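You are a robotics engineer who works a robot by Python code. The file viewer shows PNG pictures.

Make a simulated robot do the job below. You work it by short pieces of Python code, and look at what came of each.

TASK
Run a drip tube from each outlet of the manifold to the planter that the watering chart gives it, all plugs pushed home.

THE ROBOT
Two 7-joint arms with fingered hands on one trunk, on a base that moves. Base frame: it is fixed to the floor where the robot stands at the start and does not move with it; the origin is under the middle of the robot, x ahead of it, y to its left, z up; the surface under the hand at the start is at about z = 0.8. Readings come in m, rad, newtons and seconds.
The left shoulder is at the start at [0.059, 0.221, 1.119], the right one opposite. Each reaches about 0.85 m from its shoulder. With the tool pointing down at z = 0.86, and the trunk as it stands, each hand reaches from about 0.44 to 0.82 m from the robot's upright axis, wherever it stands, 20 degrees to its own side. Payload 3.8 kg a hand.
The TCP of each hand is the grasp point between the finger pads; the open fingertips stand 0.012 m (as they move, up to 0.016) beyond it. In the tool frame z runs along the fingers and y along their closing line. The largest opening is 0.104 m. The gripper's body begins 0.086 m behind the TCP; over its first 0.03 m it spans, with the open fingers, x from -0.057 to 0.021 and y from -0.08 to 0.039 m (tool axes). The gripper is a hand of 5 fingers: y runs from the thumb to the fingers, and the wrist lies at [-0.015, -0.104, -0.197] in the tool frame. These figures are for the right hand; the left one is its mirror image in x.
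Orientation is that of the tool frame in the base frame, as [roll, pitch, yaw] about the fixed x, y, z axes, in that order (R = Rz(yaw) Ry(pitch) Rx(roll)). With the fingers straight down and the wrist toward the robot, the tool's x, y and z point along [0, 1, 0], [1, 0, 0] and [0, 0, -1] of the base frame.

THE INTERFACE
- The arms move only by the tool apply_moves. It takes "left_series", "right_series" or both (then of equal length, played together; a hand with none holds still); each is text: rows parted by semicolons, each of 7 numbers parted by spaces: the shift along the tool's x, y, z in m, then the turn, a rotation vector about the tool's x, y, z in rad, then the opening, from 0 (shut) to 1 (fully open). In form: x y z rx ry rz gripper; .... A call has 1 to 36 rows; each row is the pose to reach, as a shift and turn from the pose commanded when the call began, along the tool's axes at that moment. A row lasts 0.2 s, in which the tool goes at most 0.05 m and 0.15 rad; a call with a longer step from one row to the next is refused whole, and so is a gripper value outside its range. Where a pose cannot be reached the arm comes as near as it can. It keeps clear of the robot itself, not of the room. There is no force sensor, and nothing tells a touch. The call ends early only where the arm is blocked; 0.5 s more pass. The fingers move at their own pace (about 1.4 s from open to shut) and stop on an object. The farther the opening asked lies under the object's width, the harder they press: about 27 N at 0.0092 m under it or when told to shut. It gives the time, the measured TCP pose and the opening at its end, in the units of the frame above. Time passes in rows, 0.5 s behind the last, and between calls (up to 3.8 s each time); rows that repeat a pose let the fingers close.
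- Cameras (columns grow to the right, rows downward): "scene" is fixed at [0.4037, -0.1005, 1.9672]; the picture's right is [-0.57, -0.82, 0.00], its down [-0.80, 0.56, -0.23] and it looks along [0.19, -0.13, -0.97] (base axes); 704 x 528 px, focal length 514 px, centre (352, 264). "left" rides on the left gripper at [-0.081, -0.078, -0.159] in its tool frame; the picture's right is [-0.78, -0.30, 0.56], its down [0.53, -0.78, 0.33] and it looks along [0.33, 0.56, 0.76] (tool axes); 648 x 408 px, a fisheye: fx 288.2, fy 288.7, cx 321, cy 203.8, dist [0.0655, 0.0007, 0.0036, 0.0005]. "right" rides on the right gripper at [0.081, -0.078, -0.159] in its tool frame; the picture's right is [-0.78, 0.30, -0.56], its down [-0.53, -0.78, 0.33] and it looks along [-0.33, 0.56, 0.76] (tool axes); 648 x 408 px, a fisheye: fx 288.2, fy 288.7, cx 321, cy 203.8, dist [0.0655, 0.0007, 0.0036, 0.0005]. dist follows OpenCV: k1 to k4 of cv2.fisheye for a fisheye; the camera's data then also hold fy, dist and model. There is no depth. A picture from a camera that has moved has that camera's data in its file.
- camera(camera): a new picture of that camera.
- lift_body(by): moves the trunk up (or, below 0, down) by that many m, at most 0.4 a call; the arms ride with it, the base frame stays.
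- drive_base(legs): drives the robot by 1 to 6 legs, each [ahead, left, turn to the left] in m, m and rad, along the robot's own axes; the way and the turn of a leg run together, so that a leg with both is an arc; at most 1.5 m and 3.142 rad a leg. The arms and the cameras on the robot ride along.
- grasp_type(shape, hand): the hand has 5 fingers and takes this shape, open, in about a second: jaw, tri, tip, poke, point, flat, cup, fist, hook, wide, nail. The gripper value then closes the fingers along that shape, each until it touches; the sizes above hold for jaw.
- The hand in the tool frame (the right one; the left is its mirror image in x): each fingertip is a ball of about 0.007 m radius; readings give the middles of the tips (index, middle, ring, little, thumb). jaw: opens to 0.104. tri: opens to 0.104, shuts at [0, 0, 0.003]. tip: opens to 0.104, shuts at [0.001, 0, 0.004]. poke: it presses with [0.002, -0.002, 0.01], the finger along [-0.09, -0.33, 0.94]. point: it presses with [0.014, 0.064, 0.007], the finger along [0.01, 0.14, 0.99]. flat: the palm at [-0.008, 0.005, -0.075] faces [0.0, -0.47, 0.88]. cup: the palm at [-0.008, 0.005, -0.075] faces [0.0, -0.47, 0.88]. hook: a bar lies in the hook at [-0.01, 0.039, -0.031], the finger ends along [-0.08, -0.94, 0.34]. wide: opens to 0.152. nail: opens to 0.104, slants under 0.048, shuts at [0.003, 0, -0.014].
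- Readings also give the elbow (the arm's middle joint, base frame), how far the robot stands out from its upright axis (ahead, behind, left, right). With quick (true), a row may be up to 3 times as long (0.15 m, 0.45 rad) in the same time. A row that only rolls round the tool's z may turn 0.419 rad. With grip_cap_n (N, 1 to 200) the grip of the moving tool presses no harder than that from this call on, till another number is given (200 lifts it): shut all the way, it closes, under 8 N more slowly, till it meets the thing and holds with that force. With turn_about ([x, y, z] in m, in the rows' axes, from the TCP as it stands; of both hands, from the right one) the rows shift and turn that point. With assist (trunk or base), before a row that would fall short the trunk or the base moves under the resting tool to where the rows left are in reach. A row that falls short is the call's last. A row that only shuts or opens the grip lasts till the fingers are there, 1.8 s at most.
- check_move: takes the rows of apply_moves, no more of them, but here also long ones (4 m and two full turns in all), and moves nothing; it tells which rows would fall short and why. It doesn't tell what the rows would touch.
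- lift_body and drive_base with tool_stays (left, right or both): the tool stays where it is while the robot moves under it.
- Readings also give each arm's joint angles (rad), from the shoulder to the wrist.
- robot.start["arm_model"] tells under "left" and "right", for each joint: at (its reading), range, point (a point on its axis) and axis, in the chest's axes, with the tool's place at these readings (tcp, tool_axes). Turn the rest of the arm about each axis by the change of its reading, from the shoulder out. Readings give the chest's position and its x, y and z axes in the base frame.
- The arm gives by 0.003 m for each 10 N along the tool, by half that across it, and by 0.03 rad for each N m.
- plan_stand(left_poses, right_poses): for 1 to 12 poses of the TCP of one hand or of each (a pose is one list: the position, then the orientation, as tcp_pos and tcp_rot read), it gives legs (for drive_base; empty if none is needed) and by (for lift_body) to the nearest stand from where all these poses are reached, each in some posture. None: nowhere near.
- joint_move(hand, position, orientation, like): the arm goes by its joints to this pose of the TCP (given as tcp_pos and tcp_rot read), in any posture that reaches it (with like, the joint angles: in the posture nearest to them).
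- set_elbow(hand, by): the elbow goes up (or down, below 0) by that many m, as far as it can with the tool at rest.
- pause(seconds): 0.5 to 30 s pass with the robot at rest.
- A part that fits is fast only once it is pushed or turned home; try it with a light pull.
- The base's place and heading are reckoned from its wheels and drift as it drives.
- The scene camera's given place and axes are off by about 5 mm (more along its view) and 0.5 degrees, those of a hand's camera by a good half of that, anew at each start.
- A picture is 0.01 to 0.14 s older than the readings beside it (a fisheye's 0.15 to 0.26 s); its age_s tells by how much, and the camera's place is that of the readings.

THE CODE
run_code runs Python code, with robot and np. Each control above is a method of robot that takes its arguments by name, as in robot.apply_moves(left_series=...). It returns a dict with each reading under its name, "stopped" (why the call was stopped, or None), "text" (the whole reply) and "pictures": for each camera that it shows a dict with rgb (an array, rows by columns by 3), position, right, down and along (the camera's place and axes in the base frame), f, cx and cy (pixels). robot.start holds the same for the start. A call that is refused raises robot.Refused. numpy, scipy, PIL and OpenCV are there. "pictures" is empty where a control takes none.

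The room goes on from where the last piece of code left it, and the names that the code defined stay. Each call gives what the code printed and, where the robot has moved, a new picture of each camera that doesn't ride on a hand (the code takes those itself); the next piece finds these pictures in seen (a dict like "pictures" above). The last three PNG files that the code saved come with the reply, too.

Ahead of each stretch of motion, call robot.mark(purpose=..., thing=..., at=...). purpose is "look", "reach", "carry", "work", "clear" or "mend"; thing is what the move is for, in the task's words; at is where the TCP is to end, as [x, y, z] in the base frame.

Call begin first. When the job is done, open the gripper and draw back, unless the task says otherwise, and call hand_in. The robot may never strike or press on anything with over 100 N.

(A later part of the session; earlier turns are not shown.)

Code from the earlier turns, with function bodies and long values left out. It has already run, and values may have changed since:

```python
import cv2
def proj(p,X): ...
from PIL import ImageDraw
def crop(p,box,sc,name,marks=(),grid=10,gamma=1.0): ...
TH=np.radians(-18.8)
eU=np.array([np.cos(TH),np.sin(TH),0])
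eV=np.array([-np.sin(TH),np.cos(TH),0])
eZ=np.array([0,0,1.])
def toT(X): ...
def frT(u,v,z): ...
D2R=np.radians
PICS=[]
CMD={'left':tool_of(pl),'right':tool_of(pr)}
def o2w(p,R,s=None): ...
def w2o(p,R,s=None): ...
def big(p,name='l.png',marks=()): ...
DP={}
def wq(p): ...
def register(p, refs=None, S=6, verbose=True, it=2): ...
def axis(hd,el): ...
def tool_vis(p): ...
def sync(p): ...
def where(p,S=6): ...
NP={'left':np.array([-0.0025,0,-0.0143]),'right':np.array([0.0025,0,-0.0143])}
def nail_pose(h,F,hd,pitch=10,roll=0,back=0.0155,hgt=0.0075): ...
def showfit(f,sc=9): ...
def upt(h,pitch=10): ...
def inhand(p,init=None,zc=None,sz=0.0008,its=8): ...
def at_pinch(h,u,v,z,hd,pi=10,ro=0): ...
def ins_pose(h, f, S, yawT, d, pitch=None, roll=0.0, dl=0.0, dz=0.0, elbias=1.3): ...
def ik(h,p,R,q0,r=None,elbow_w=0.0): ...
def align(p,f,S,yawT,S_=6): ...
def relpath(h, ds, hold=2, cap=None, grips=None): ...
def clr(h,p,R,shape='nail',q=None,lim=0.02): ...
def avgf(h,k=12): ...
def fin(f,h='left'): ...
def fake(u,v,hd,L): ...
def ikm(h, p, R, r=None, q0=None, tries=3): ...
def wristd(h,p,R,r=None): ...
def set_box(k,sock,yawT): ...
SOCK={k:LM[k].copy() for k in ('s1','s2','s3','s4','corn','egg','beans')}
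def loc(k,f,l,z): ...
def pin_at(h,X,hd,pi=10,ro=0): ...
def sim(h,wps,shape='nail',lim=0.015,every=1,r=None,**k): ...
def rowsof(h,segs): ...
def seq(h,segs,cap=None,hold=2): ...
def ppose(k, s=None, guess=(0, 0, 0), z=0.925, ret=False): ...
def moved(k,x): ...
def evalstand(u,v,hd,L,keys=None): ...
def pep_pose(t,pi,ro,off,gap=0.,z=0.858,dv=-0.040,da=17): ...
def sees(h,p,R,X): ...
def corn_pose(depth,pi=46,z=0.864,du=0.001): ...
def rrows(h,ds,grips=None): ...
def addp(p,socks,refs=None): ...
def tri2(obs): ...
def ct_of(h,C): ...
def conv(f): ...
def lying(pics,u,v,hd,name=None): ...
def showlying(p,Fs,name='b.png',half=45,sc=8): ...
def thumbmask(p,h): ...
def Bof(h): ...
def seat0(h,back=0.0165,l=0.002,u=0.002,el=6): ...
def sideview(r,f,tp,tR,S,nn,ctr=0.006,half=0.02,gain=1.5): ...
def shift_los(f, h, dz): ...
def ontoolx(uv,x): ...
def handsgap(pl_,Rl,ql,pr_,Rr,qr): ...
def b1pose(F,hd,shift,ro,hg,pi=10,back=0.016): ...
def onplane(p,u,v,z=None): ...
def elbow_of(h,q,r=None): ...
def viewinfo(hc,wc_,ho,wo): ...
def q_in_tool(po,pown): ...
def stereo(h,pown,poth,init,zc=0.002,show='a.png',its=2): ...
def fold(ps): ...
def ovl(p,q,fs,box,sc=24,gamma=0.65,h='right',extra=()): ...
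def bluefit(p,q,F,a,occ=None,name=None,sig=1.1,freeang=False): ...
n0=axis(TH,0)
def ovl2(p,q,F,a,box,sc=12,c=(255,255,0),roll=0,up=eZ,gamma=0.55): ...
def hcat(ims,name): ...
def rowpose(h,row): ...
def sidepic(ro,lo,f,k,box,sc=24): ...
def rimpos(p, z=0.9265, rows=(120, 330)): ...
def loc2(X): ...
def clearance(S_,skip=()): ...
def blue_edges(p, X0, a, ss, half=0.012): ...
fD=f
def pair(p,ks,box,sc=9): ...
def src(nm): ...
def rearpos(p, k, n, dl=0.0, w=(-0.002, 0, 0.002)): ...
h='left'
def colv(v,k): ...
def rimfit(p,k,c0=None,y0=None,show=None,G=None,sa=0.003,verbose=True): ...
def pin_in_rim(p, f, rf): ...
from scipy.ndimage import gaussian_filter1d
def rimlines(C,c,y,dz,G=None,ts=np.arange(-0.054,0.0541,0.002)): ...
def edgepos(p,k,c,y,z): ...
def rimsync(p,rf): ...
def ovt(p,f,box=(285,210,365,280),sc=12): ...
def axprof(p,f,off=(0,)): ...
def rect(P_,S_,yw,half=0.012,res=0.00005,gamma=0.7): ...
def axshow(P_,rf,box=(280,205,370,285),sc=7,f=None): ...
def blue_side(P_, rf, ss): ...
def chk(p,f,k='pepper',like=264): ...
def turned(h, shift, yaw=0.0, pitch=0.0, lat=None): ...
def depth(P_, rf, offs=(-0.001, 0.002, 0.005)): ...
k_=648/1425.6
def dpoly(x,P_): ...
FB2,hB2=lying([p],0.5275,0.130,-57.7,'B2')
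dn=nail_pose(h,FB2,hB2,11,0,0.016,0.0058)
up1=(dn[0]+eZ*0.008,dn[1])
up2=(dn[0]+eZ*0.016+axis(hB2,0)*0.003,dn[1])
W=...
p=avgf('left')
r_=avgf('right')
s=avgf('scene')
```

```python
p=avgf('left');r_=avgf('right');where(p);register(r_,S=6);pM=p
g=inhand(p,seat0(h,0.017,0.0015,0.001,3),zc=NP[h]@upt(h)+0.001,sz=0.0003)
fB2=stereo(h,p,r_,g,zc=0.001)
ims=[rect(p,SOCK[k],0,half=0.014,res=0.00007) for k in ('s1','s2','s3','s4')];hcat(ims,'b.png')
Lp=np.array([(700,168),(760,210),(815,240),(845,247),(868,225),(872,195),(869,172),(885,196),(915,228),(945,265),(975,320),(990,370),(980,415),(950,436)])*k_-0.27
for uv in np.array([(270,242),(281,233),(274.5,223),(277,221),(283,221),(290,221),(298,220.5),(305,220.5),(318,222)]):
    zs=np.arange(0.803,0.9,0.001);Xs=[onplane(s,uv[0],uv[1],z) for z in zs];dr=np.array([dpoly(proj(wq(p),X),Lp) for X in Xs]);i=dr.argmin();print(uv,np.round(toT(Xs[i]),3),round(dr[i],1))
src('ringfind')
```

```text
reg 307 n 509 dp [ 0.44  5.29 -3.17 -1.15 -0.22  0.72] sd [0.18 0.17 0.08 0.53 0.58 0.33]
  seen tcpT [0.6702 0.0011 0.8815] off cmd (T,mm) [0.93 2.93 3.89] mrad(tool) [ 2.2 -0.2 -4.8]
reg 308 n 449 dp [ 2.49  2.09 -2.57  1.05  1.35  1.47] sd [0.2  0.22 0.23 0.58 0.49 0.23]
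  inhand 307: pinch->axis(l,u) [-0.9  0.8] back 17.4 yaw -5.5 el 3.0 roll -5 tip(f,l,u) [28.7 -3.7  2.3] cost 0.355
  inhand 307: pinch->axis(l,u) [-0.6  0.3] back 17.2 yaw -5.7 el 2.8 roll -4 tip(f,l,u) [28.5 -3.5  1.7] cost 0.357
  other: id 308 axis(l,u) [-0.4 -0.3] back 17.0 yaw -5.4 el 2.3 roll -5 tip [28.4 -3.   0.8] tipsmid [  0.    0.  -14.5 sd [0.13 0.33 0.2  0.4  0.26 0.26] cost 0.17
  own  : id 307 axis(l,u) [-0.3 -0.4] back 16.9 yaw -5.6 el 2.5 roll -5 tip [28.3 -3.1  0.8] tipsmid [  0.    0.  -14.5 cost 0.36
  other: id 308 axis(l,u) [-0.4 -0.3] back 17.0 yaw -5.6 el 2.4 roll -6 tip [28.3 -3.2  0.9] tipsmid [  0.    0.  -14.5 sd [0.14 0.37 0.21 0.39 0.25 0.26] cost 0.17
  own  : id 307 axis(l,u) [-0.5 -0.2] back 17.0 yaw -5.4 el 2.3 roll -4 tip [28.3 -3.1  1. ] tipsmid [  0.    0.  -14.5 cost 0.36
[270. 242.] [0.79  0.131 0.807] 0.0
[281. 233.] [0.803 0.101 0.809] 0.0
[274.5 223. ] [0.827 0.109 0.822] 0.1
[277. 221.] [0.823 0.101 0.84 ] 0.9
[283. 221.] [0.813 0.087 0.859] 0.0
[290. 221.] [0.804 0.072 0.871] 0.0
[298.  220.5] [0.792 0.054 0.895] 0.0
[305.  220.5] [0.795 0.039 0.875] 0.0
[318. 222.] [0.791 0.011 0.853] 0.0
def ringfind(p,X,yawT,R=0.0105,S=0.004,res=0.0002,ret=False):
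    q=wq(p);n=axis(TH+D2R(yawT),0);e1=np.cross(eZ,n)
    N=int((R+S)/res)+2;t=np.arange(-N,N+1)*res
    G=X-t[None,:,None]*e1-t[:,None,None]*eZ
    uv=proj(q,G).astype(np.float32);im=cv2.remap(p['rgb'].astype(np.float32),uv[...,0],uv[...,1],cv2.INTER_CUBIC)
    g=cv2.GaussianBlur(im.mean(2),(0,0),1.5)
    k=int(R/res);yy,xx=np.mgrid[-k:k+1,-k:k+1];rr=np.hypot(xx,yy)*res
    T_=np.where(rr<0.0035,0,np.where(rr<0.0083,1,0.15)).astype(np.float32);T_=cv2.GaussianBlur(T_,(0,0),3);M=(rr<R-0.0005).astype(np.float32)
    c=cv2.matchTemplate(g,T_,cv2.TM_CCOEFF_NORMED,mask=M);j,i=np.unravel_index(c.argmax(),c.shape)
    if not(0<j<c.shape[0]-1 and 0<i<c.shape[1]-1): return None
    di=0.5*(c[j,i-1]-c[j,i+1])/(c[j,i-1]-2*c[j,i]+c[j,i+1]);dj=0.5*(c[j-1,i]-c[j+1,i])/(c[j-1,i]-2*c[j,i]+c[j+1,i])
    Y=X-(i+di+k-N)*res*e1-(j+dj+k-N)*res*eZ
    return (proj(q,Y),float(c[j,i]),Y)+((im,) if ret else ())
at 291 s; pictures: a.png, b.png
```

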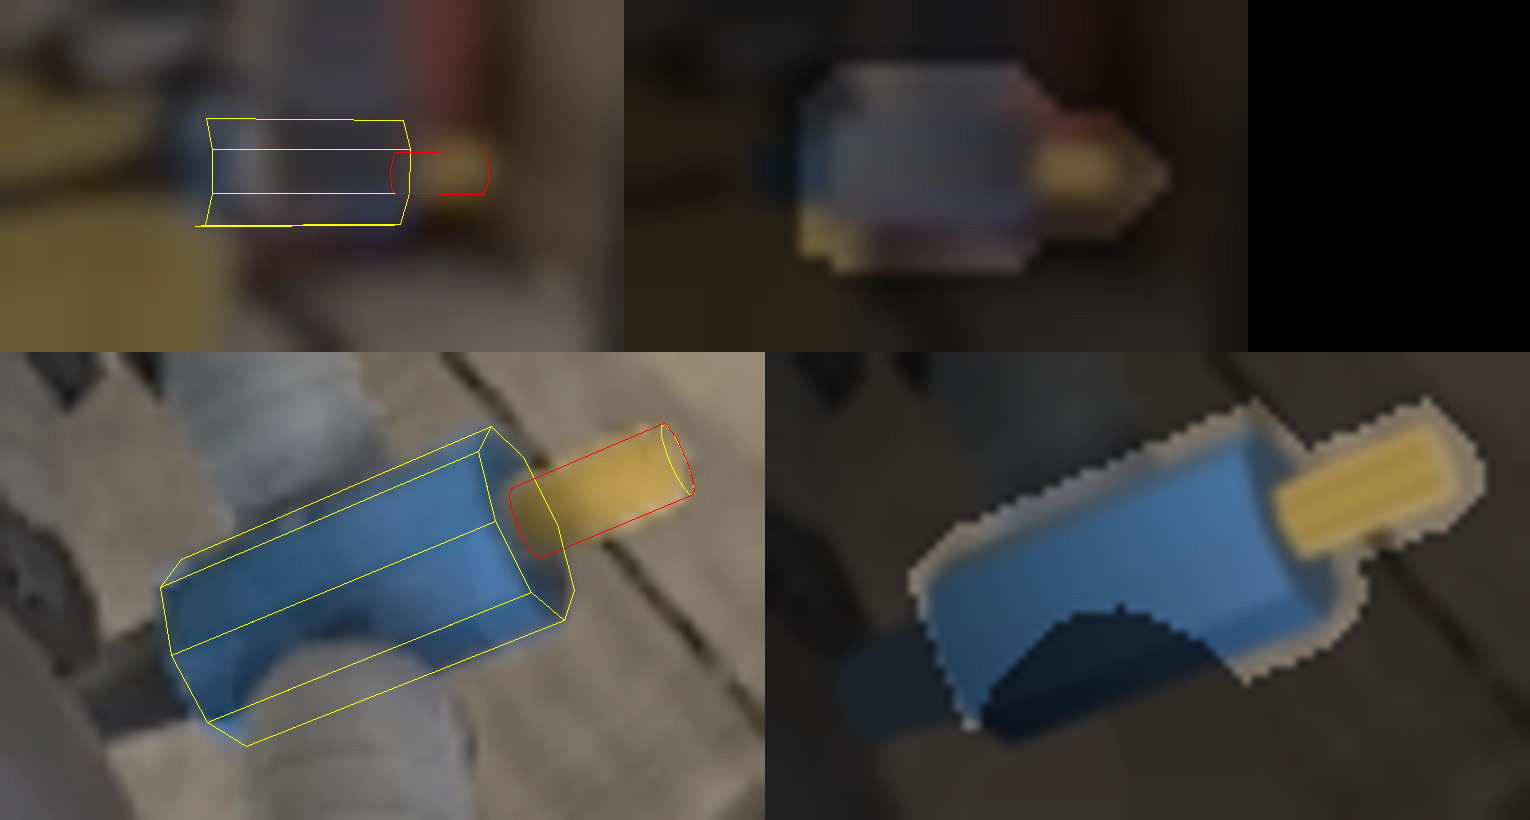

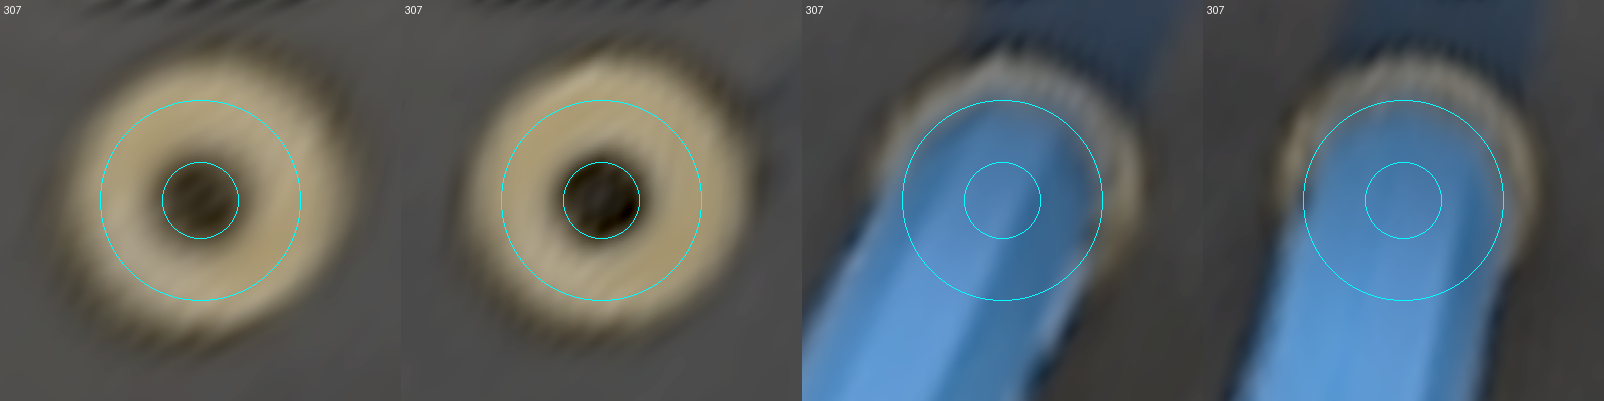

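```python
def manedges(P_,z):
    q=wq(P_);im=P_.get('f32',P_['rgb']).astype(np.float32);cv_=im[...,2]-im[...,0];c=frT(0.8955,0.0523,z);o_={};t=np.arange(-0.008,0.008,0.00005)
    from scipy.stats import theilslopes
    for nm,o,tt,hf,ln in (('front',-eU,eV,0.037,0.1),('left',eV,eU,0.11,0.03),('rear',eU,eV,0.037,0.1),('right',-eV,eU,0.11,0.03)):
        if (q['position']-c)@o>hf: continue
        a=[]
        for s_ in np.linspace(-ln,ln,31):
            uv=proj(q,c+(hf+t[:,None])*o+s_*tt).astype(np.float32)
            if uv.min()<2 or uv[:,0].max()>645 or uv[:,1].max()>405 or np.hypot(*(uv.mean(0)-[321,204]))>322: continue
            g=gaussian_filter1d(cv2.remap(cv_,uv[None,:,0],uv[None,:,1],cv2.INTER_CUBIC)[0],6,order=1)
            if g.min()<-0.25: a.append((s_,hf+t[g.argmin()]))
        if len(a)>5: a=np.array(a);o_[nm]=(round(float(np.median(a[:,1]))*1000,2),round(float(np.degrees(theilslopes(a[:,1],a[:,0])[0])),2),len(a))
    print(P_['id'],z,np.round(toT(q['position']),3),o_)
for z in (0.8985,0.8955):
    for i in (307,244,290,210,213,218,225): manedges(PICS[i],z)
# front face seen square on, from the well registered picture
im=rect(pM,frT(0.8575,0.0523,0.86),0,half=0.125,res=0.0002).crop((0,350,1250,950));d=ImageDraw.Draw(im)
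for z in (0.8985,0.8012): y=(0.125-(z-0.86))/0.0002-350;d.line([(0,y),(1250,y)],fill=(255,255,0))
for v in (-0.11,0.11): x=(0.125+v)/0.0002;d.line([(x,0),(x,600)],fill=(255,255,0))
im.save('a.png')
```

```text
307 0.8985 [ 0.709 -0.067  1.064] {'rear': (43.45, -0.86, 7)}
244 0.8985 [0.794 0.052 1.184] {'left': (112.55, -0.1, 24), 'rear': (42.15, -0.28, 28), 'right': (106.25, -0.32, 31)}
290 0.8985 [0.774 0.222 1.16 ] {}
210 0.8985 [0.878 0.015 1.03 ] {'front': (36.9, 0.39, 29), 'left': (113.25, -0.62, 8), 'rear': (43.0, -0.46, 21), 'right': (106.25, -0.38, 31)}
213 0.8985 [0.897 0.017 1.031] {'front': (36.25, 0.45, 30), 'left': (113.67, 0.36, 18), 'rear': (43.45, -0.6, 24), 'right': (105.37, -0.61, 30)}
218 0.8985 [0.907 0.017 1.03 ] {'front': (36.5, 0.43, 22), 'left': (113.65, 0.14, 18), 'rear': (43.35, -0.56, 25), 'right': (105.45, -0.48, 23)}
225 0.8985 [0.906 0.015 1.03 ] {'front': (36.95, 0.33, 23), 'left': (113.1, -0.27, 18), 'rear': (42.9, -0.43, 25), 'right': (106.35, -0.4, 27)}
307 0.8955 [ 0.709 -0.067  1.064] {}
244 0.8955 [0.794 0.052 1.184] {'left': (113.7, 0.33, 25), 'rear': (43.65, -0.2, 28), 'right': (107.3, -0.3, 29)}
290 0.8955 [0.774 0.222 1.16 ] {}
210 0.8955 [0.878 0.015 1.03 ] {'front': (37.3, 0.4, 29), 'left': (116.7, 2.63, 9), 'rear': (44.27, -0.29, 22), 'right': (107.8, -0.42, 31)}
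213 0.8955 [0.897 0.017 1.031] {'front': (37.0, 0.45, 28), 'left': (117.1, 0.0, 18), 'rear': (44.3, -0.39, 23), 'right': (106.95, -0.57, 31)}
218 0.8955 [0.907 0.017 1.03 ] {'front': (37.6, 0.47, 22), 'left': (117.0, 0.57, 19), 'rear': (44.02, -0.48, 24), 'right': (107.07, -0.54, 26)}
225 0.8955 [0.906 0.015 1.03 ] {'front': (37.97, 0.34, 22), 'left': (116.45, 0.77, 17), 'rear': (43.55, -0.41, 24), 'right': (107.95, -0.39, 29)}
at 291 s; pictures: a.png
```

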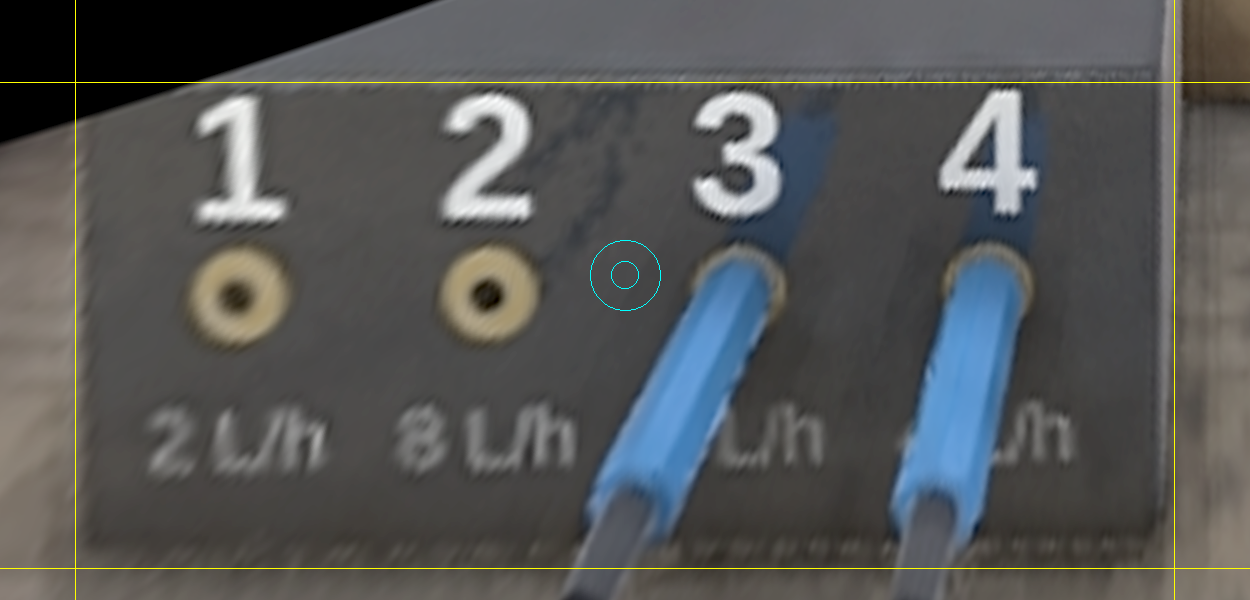

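```python
def manfit(P_,verbose=True):
    # the manifold's offset in this picture's frame (u,v,z), from its top edges
    q=wq(P_);im=P_.get('f32',P_['rgb']).astype(np.float32);cv_=im[...,2]-im[...,0];t=np.arange(-0.008,0.008,0.00005);nn=axis(TH+D2R(0.37),0);ll=np.cross(eZ,nn);c=frT(0.8955,0.0549,0.899);E={}
    for nm,o,tt,hf,ln in (('front',-nn,ll,0.0365,0.1),('left',ll,nn,0.1092,0.03),('rear',nn,ll,0.043,0.1),('right',-ll,nn,0.1092,0.03)):
        if (q['position']-c)@o>hf: continue
        a=[]
        for s_ in np.linspace(-ln,ln,41):
            uv=proj(q,c+(hf+t[:,None])*o+s_*tt).astype(np.float32)
            if uv.min()<2 or uv[:,0].max()>645 or uv[:,1].max()>405 or np.hypot(*(uv.mean(0)-[321,204]))>322: continue
            g=gaussian_filter1d(cv2.remap(cv_,uv[None,:,0],uv[None,:,1],cv2.INTER_CUBIC)[0],6,order=1)
            if g.min()<-0.25: a.append(t[g.argmin()])
        if len(a)>5: E[nm]=(float(np.median(a)),len(a),(hf-(q['position']-c)@o)/(q['position'][2]-0.899),o)
    A_=[np.r_[v[3]@eU,v[3]@eV,v[2]] for v in E.values()]+[np.r_[0,0,0.3],np.r_[0.05,0,0],np.r_[0,0.05,0]];b=[v[0] for v in E.values()]+[0,0,0]
    x=np.linalg.lstsq(np.array(A_),np.array(b),rcond=None)[0]
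    if verbose: print('  manifold',P_['id'],'offset (u,v,z) mm',np.round(x*1000,2),{k:(round(v[0]*1000,2),v[1]) for k,v in E.items()})
    return x[0]*eU+x[1]*eV+x[2]*eZ
for i in (244,210,213,218,225):
    o=manfit(PICS[i])
    if i>215 and i<230: print(blue_edges(PICS[i],SOCK['s4']+o,n0,[-0.016,-0.019,-0.022]).T)
    if i==244: print(blue_edges(PICS[i],SOCK['s4']+o,n0,[-0.008,-0.014,-0.02]).T,blue_edges(PICS[i],SOCK['s3']+o,n0,[-0.008,-0.014,-0.02]).T)
o=manfit(PICS[213]);align(PICS[213],fD,SOCK['s3']+o,0.37);o=manfit(PICS[210]);align(PICS[210],fD,SOCK['s3']+o,0.37)
sync(p)
hv=ins_pose(h,fB2,SOCK['s2'],0.37,0.022,pitch=8,roll=22)
W=[at_pinch(h,0.745,0.012,0.91,-6,9,14),at_pinch(h,0.795,0.055,0.905,3,8,20),(hv[0]+eZ*0.035,hv[1]),hv]
sim(h,W,lim=0.02,vmax=0.03)
home=ins_pose(h,fB2,SOCK['s2'],0.37,-0.0115,pitch=8,roll=22);q1,er=ik(h,*home,np.array([1.44,0.9,-1.5,1.0,1.2,-1.4,2.1]));print(q1,er,clr(h,*home,'nail',q1))
```

```text
manifold 244 offset (u,v,z) mm [-1.09  0.58 -0.03] {'left': (0.57, 34), 'rear': (-1.1, 37), 'right': (-0.6, 40)}
[[-0.65  0.25  0.05]
 [15.5  14.2  13.9 ]] [[-0.55 -0.23 -0.2 ]
 [16.8  15.75 14.9 ]]
  manifold 210 offset (u,v,z) mm [-0.41  0.77  0.18] {'front': (0.25, 40), 'left': (1.05, 9), 'rear': (-0.5, 27), 'right': (-0.6, 41)}
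  manifold 213 offset (u,v,z) mm [ 0.32  1.5  -0.07] {'front': (-0.6, 39), 'left': (1.5, 23), 'rear': (0.05, 29), 'right': (-1.45, 41)}
  manifold 218 offset (u,v,z) mm [0.29 1.39 0.03] {'front': (-0.5, 30), 'left': (1.5, 27), 'rear': (0.1, 31), 'right': (-1.3, 36)}
[[ 0.07  0.3   0.15]
 [14.85 14.3  14.8 ]]
  manifold 225 offset (u,v,z) mm [-0.24  0.66  0.11] {'front': (-0.0, 31), 'left': (0.9, 27), 'rear': (-0.48, 30), 'right': (-0.5, 41)}
[[ 0.07  0.4   0.57]
 [13.85 13.8  14.35]]
  manifold 213 offset (u,v,z) mm [ 0.32  1.5  -0.07] {'front': (-0.6, 39), 'left': (1.5, 23), 'rear': (0.05, 29), 'right': (-1.45, 41)}
reg 213 n 78 dp [-0.23  3.37 -1.39 -4.01  0.5   1.97] sd [0.45 0.59 0.28 1.24 1.49 0.75]
  pin end (fwd,left,up) mm [5.03 0.04 1.05] yaw 1.0 el -1.8 | hand off cmd [166.16  27.14 -35.06] [-236.3   67.5  288.8]
  manifold 210 offset (u,v,z) mm [-0.41  0.77  0.18] {'front': (0.25, 40), 'left': (1.05, 9), 'rear': (-0.5, 27), 'right': (-0.6, 41)}
reg 210 n 100 dp [ 0.55  3.77 -0.43 -3.68  0.14 -0.53] sd [0.39 0.53 0.21 1.12 1.27 0.64]
  pin end (fwd,left,up) mm [-14.5    0.45   0.76] yaw 0.9 el -2.2 | hand off cmd [145.79  26.94 -34.94] [-231.7   73.   287.5]
rows 9 every row is in reach
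0 [0.688 0.004 0.901] [ 1.88  1.19 -2.02  1.99  1.1  -1.57  2.5 ] 0.0 {'corn': (18.5, 2)}
1 [0.709 0.006 0.906] [ 1.87  1.16 -2.    1.89  1.15 -1.55  2.48] 0.0 {'corn': (10.7, 2)}
2 [0.733 0.009 0.909] [ 1.87  1.12 -1.98  1.77  1.2  -1.53  2.46] 0.0 {'corn': (13.7, 2)}
3 [0.757 0.017 0.91 ] [ 1.85  1.08 -1.96  1.65  1.26 -1.5   2.43] 0.0 {'corn': (17.2, 8)}
4 [0.78  0.036 0.908] [ 1.83  1.06 -1.94  1.51  1.32 -1.46  2.38] 0.0 {'corn': (3.0, 9)}
5 [0.797 0.058 0.904] [ 1.8   1.04 -1.93  1.38  1.37 -1.43  2.32] 0.0 {'corn': (9.5, 9)}
6 [0.807 0.08  0.892] [ 1.76  1.03 -1.92  1.26  1.43 -1.4   2.25] 0.0 {'corn': (8.9, 13), 'corn_plant': (11.6, 13)}
7 [0.807 0.08  0.875] [ 1.73  1.01 -1.93  1.23  1.43 -1.36  2.25] 0.0 {'corn': (5.0, 13), 'corn_plant': (11.5, 13)}
8 [0.807 0.08  0.856] [ 1.69  1.   -1.93  1.21  1.43 -1.32  2.26] 0.0 {'corn': (7.2, 13), 'corn_plant': (16.9, 13), 'plug_s3': (8.2, 4)}
[ 1.4362  0.8819 -1.4937  0.9687  1.2284 -1.4362  2.1194] 4.997947097257727e-06 {'manifold': (0.6, 5), 'wall': (9.8, 20), 'plug_s3': (5.7, 4)}
at 291 s; pictures: scene
```

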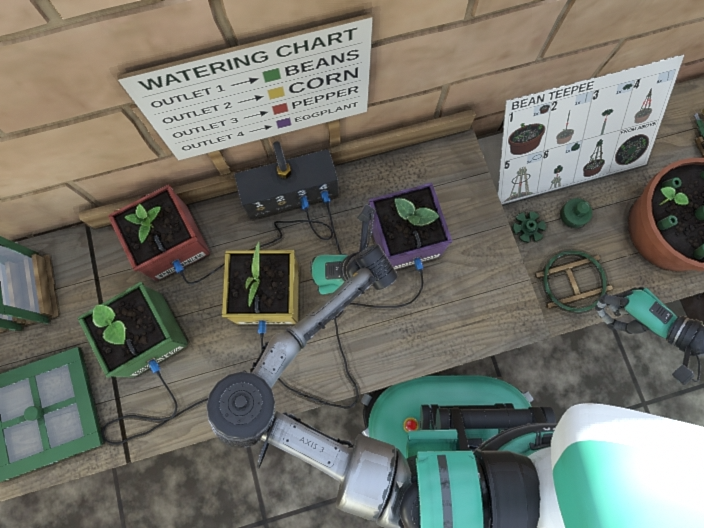

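```python
hv=ins_pose(h,fB2,SOCK['s2'],0.37-2,0.018,pitch=8,roll=22)
W=[at_pinch(h,0.76,0.0,0.912,-5,9,13),at_pinch(h,0.808,0.042,0.908,2,8,19),(hv[0]+eZ*0.035,hv[1]),hv]
sim(h,W,lim=0.02,vmax=0.03)
robot.mark(purpose='carry',thing="the corn's tube to outlet 2",at=list(map(float,w2o(*hv)[0])))
p=seq(h,[(W,dict(vmax=0.03))])
p=avgf('left');r_=avgf('right');s=avgf('scene');big(p)
hcat([crop(s,(190,150,400,430),3,None,grid=20),crop(r_,(0,0,260,160),4,None,grid=20)],'a.png')
```

```text
rows 10 every row is in reach
0 [0.688 0.001 0.901] [ 1.87  1.18 -2.02  1.98  1.09 -1.57  2.5 ] 0.0 {}
1 [0.709 0.    0.906] [ 1.87  1.14 -2.    1.89  1.14 -1.56  2.49] 0.0 {'corn': (16.4, 2)}
2 [ 0.733 -0.     0.91 ] [ 1.86  1.08 -1.98  1.77  1.19 -1.55  2.48] 0.0 {}
3 [ 0.757 -0.     0.912] [ 1.85  1.02 -1.96  1.65  1.24 -1.53  2.46] 0.0 {}
4 [0.784 0.01  0.911] [ 1.82  0.98 -1.94  1.5   1.3  -1.49  2.41] 0.0 {}
5 [0.805 0.033 0.909] [ 1.8   0.97 -1.92  1.36  1.35 -1.45  2.33] 0.0 {}
6 [0.81  0.06  0.904] [ 1.78  1.   -1.91  1.29  1.39 -1.42  2.27] 0.0 {}
7 [0.811 0.081 0.892] [ 1.75  1.02 -1.91  1.23  1.42 -1.39  2.2 ] 0.0 {'corn': (12.1, 13), 'corn_plant': (12.5, 13)}
8 [0.811 0.081 0.875] [ 1.72  1.01 -1.91  1.21  1.42 -1.35  2.21] 0.0 {'corn': (9.0, 13), 'corn_plant': (12.4, 13)}
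9 [0.811 0.081 0.856] [ 1.68  0.99 -1.92  1.19  1.42 -1.32  2.21] 0.0 {'corn': (10.9, 13), 'corn_plant': (17.7, 13), 'plug_s3': (7.8, 4)}
pic 309 rows 12 t 293.3 stopped None gap 0.0076 tips [-0.0036, 0.009, -0.014] [-0.0021, -0.0127, -0.0145] []
  q [1.696, 0.993, -1.936, 1.189, 1.431, -1.309, 2.211] elbowT [0.4842 0.1478 1.1622]
at 293 s; pictures: scene, l.png, a.png
```

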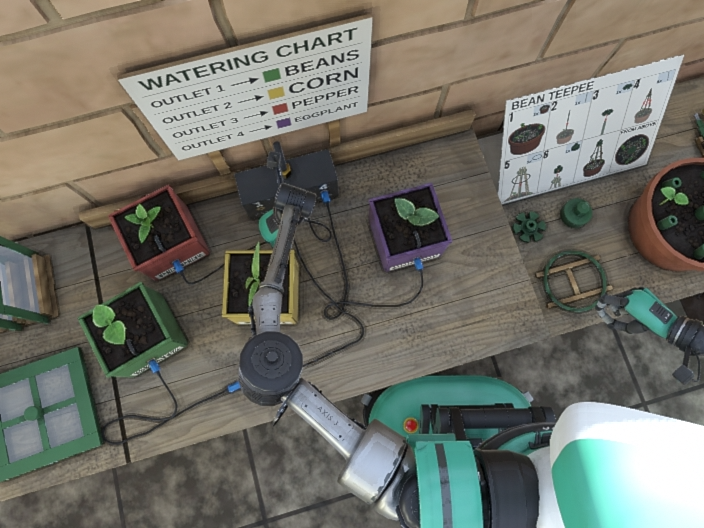

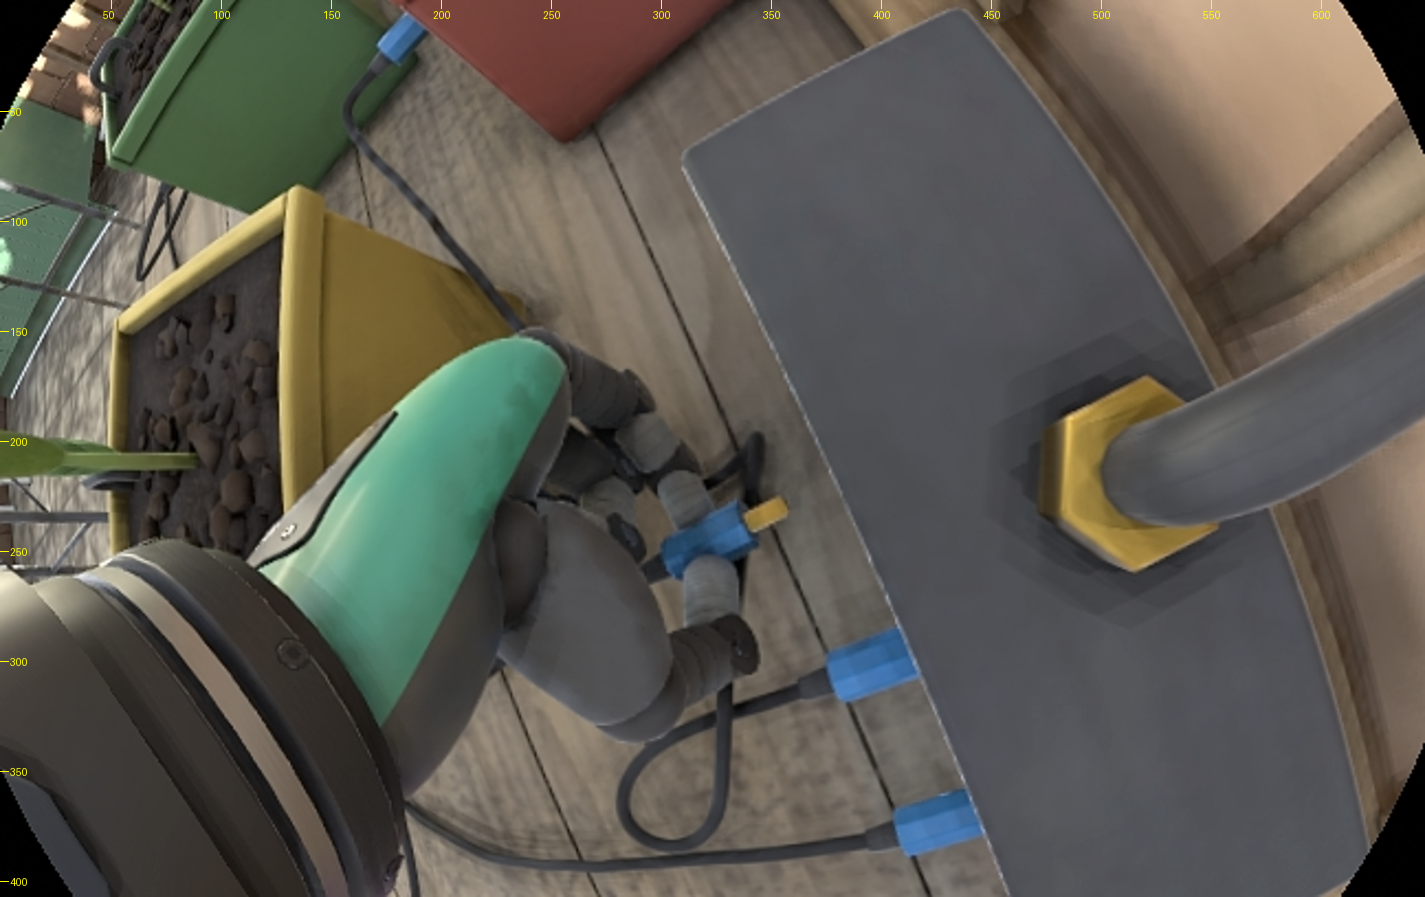

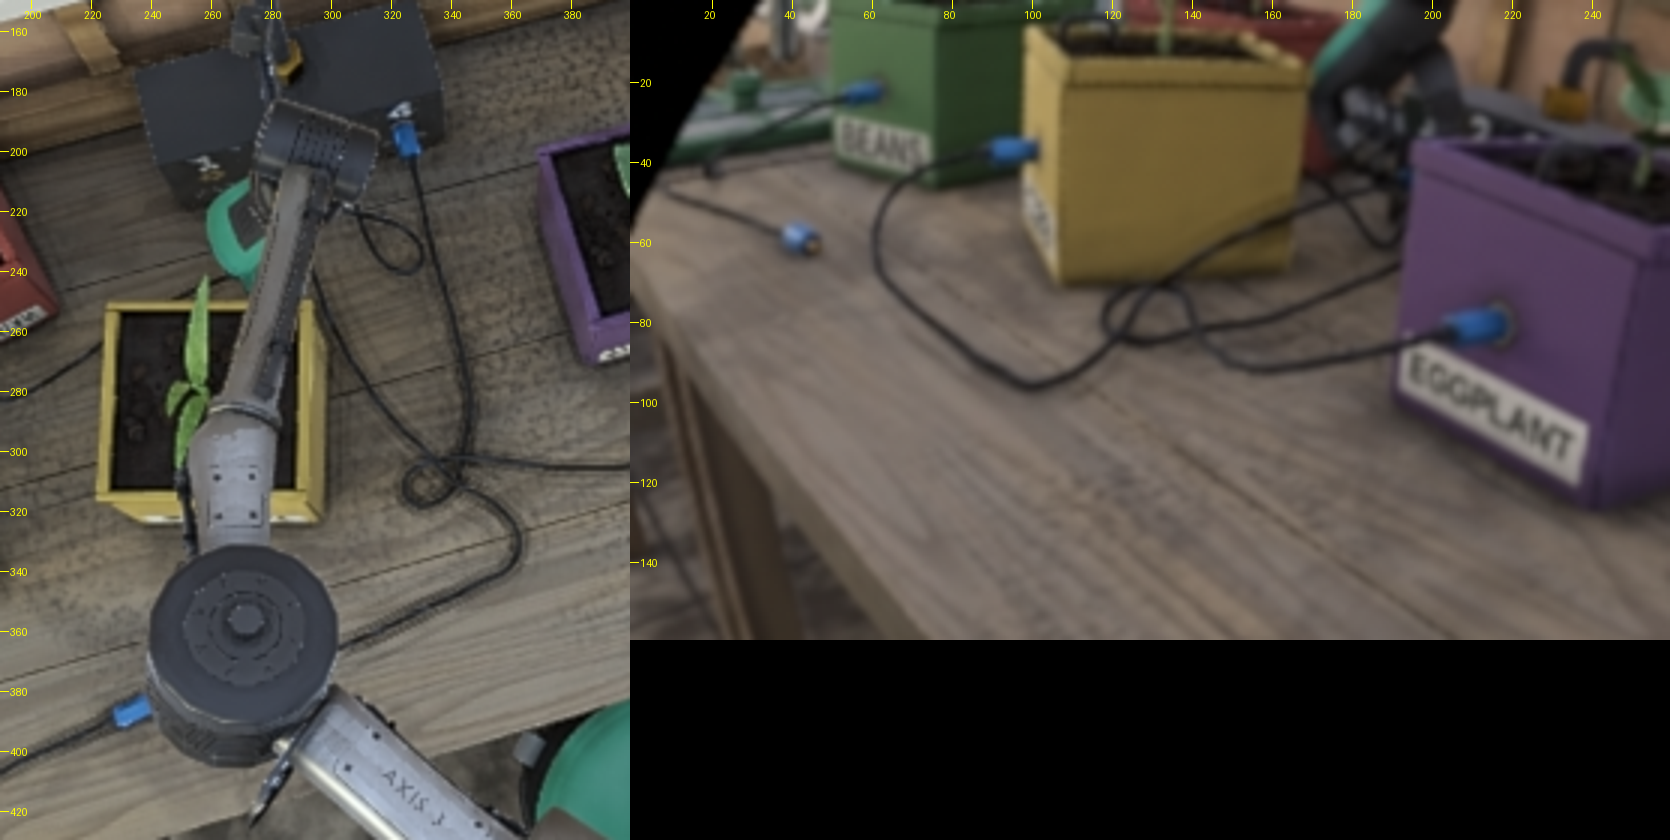

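```python
nM=axis(TH+D2R(0.37),0);lM=np.cross(eZ,nM)
def mchk(p,f,k,ref=None,like=None):
    if like is not None: DP[p['id']]=DP[like].copy()
    register(p,S=4);o=manfit(p);tp,tR=tool_vis(p);B=np.stack([nM,lM,eZ]);S_=SOCK[k]+o;e=B@(tp+tR@f['tip']-S_);aa=B@tR@f['a'];cp,cR=o2w(*CMD['left'])
    print(f"  pin end (fwd,left,up) {np.round(e*1000,2)} yaw {np.degrees(np.arctan2(aa[1],aa[0])):.1f} el {np.degrees(np.arcsin(aa[2])):.1f} | hand off cmd {np.round(B@(tp-o-cp)*1000,2)}")
    for r in (ref or ()): print('  ref',r,blue_edges(p,SOCK[r]+o,nM,[-0.017,-0.02,-0.023])[:,0])
    return o
p=avgf('left');where(p)
g=inhand(p,fB2,zc=NP[h]@upt(h)-0.0001,sz=0.0003);g=inhand(p,g,zc=NP[h]@upt(h)-0.0001,sz=0.0003);showfit(g,9).save('a.png')
g2=inhand(p,g,zc=NP[h]@upt(h),sz=0.002)
o=mchk(p,g,'s2',('s3','s4'));pH=p
```

```text
reg 313 n 91 dp [-0.93  3.27 -1.23 -3.23 -0.95  1.59] sd [0.44 0.43 0.24 1.11 1.54 0.59]
  seen tcpT [0.8083 0.0751 0.8407] off cmd (T,mm) [-1.84 -0.96 -1.9 ] mrad(tool) [ 1.2 -3.6 -1.9]
  inhand 313: pinch->axis(l,u) [-1.2  0.2] back 17.6 yaw -2.2 el 4.4 roll 2 tip(f,l,u) [29.  -2.3  2.4] cost 0.268
  inhand 313: pinch->axis(l,u) [-0.8 -0.2] back 17.5 yaw -2.9 el 4.6 roll 2 tip(f,l,u) [28.9 -2.2  2.1] cost 0.269
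  inhand 313: pinch->axis(l,u) [-1.5  1.2] back 18.1 yaw -3.1 el 5.3 roll 1 tip(f,l,u) [29.3 -3.1  3.9] cost 0.262
reg 313 n 92 dp [-0.91  3.27 -1.24 -3.26 -1.    1.62] sd [0.44 0.43 0.24 1.1  1.54 0.6 ]
  manifold 313 offset (u,v,z) mm [-0.51  0.74 -0.6 ] {'front': (0.35, 31), 'left': (0.3, 40), 'rear': (-0.9, 31)}
  pin end (fwd,left,up) [-18.84   0.36  -0.54] yaw 1.5 el 1.6 | hand off cmd [-1.33 -1.7  -1.29]
  ref s3 [0.05 0.12 0.25]
  ref s4 [-0.48 -0.4  -0.2 ]
at 293 s; pictures: a.png
```

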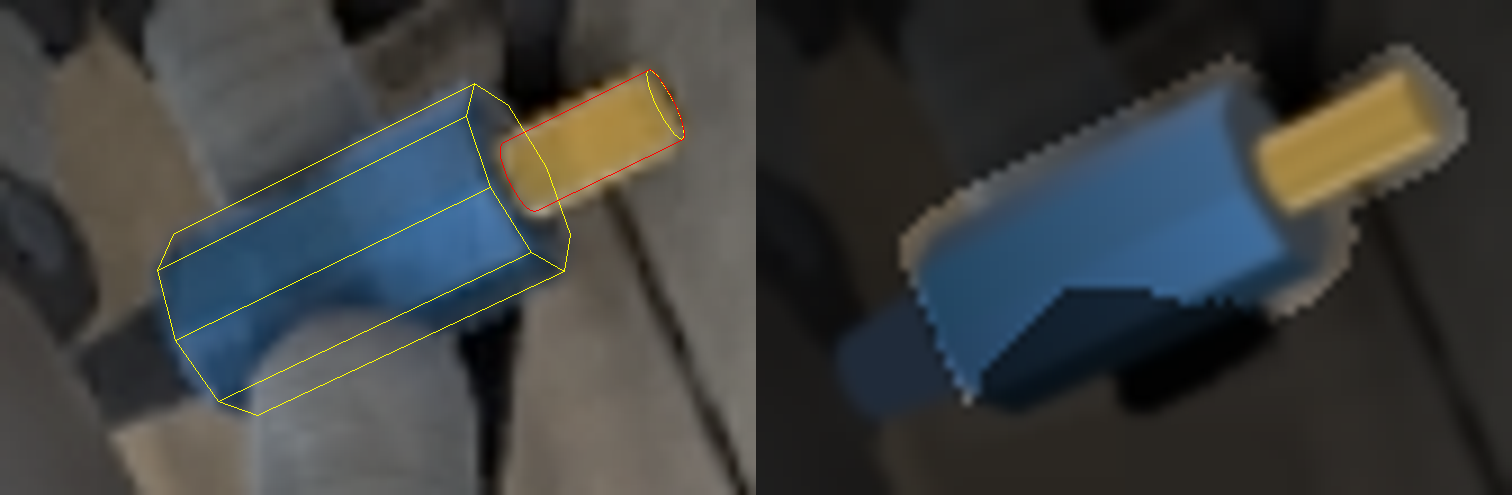

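```python
fB2=g;cor=eZ*0.0012-lM*0.0002
robot.mark(purpose='carry',thing="line the plug up with outlet 2",at=list(map(float,CMD[h][0]+cor+nM*0.016)))
p=relpath(h,[cor+nM*0.006,cor+nM*0.012,cor+nM*0.016],hold=2)
p=avgf('left');o=mchk(p,fB2,'s2',('s3','s4'),like=313);print(blue_edges(p,SOCK['s2']+o,nM,[-0.018,-0.02,-0.022,-0.024]).T)
hcat([ovt(pH,fB2),ovt(p,fB2)],'a.png');big(p)
```

```text
pic 314 rows 5 t 294.5 stopped None gap 0.0076 tips [-0.0036, 0.009, -0.014] [-0.0021, -0.0127, -0.0145] []
  q [1.677, 0.935, -1.918, 1.086, 1.45, -1.307, 2.162] elbowT [0.49   0.1354 1.1608]
reg 315 n 91 dp [-1.23  3.52 -0.37 -4.31 -1.14  1.85] sd [0.46 0.52 0.26 1.35 1.59 0.7 ]
  manifold 315 offset (u,v,z) mm [-0.13  1.46 -0.43] {'front': (-0.05, 30), 'left': (1.15, 41), 'rear': (-0.35, 34)}
  pin end (fwd,left,up) [-3.49 -0.2   0.86] yaw 1.6 el 1.5 | hand off cmd [-1.99 -2.12 -1.05]
  ref s3 [-0.23 -0.2  -0.18]
  ref s4 [-1.18 -1.1  -0.98]
[[-0.5  -0.45 -0.43 -0.63]
 [14.7  14.6  14.55 14.25]]
at 295 s; pictures: scene, a.png, l.png
```

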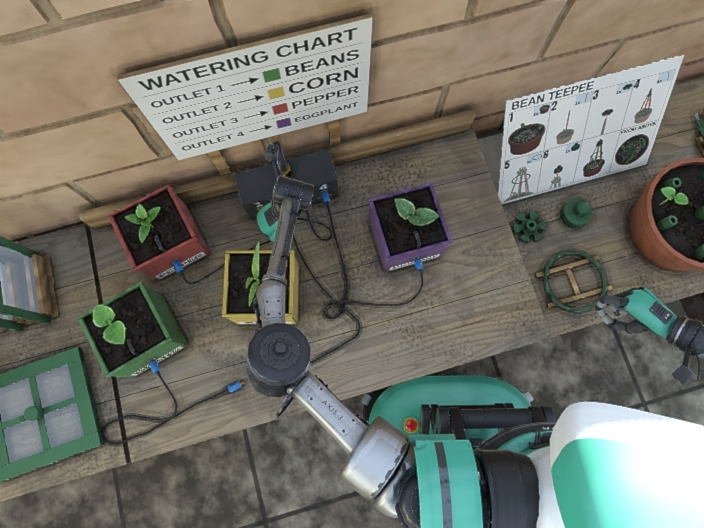

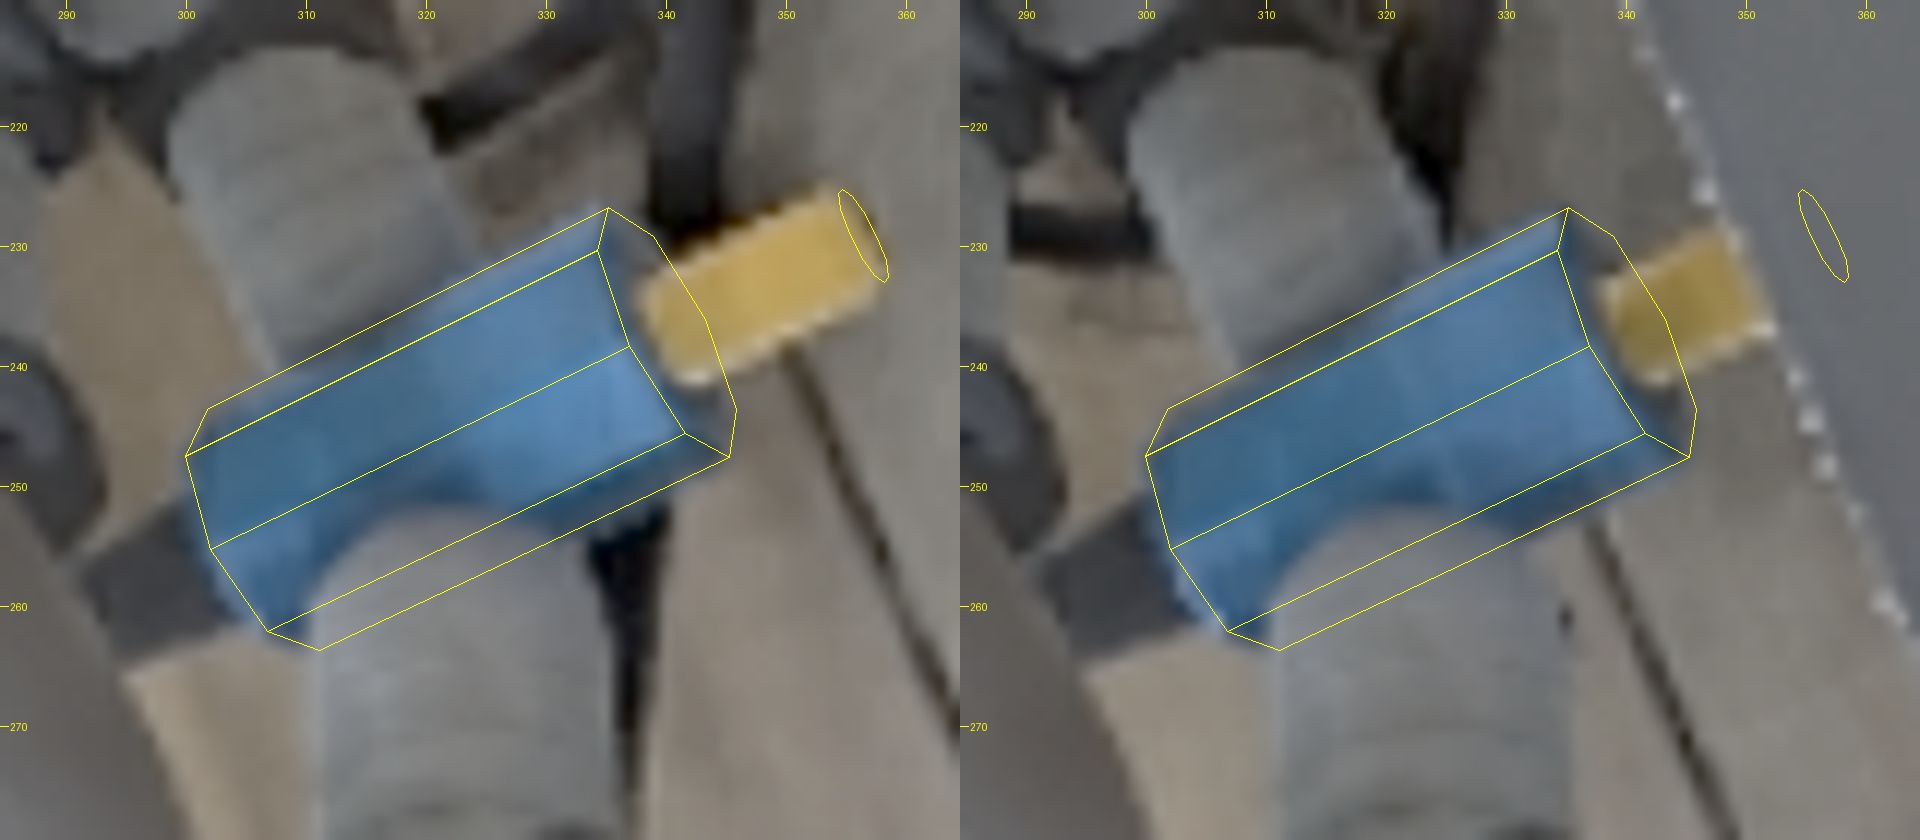

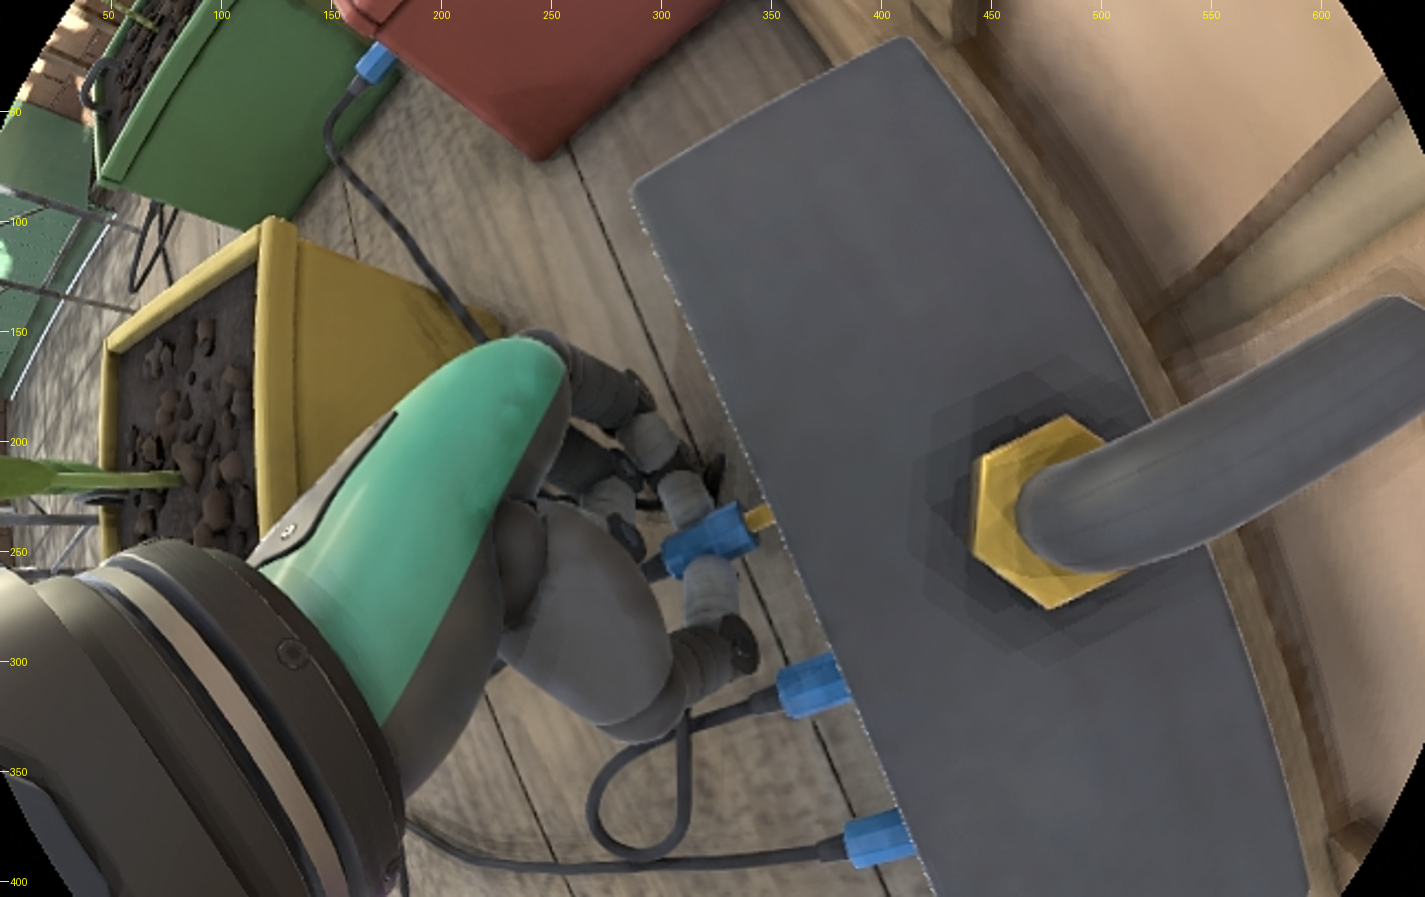

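```python
cor=lM*0.0002
robot.mark(purpose='work',thing="feed the plug into outlet 2",at=list(map(float,CMD[h][0]+cor+nM*0.009)))
p=relpath(h,[cor+nM*0.002,cor+nM*0.004,cor+nM*0.0065,cor+nM*0.009],hold=2)
p=avgf('left');o=mchk(p,fB2,'s2',('s3','s4'),like=315);print(blue_edges(p,SOCK['s2']+o,nM,[-0.014,-0.016,-0.018]).T)
hcat([ovt(pH,fB2),ovt(p,fB2)],'a.png')
```

```text
pic 316 rows 6 t 296.2 stopped None gap 0.007 tips [-0.0036, 0.009, -0.014] [-0.0027, -0.0127, -0.0159] []
  q [1.663, 0.902, -1.909, 1.021, 1.463, -1.304, 2.133] elbowT [0.4991 0.1286 1.1568]
reg 317 n 98 dp [-0.48  3.43 -1.05 -3.16 -1.15  0.76] sd [0.46 0.52 0.26 1.33 1.58 0.69]
  manifold 317 offset (u,v,z) mm [-0.16  1.78 -0.54] {'front': (-0.1, 27), 'left': (1.4, 41), 'rear': (-0.4, 34)}
  pin end (fwd,left,up) [4.75 0.64 0.81] yaw 1.6 el 1.6 | hand off cmd [-2.72 -1.49 -1.15]
  ref s3 [-0.55 -0.53 -0.4 ]
  ref s4 [-1.3  -1.23 -1.18]
[[-0.18 -0.23 -0.2 ]
 [13.95 13.45 12.9 ]]
at 296 s; pictures: scene, a.png
```

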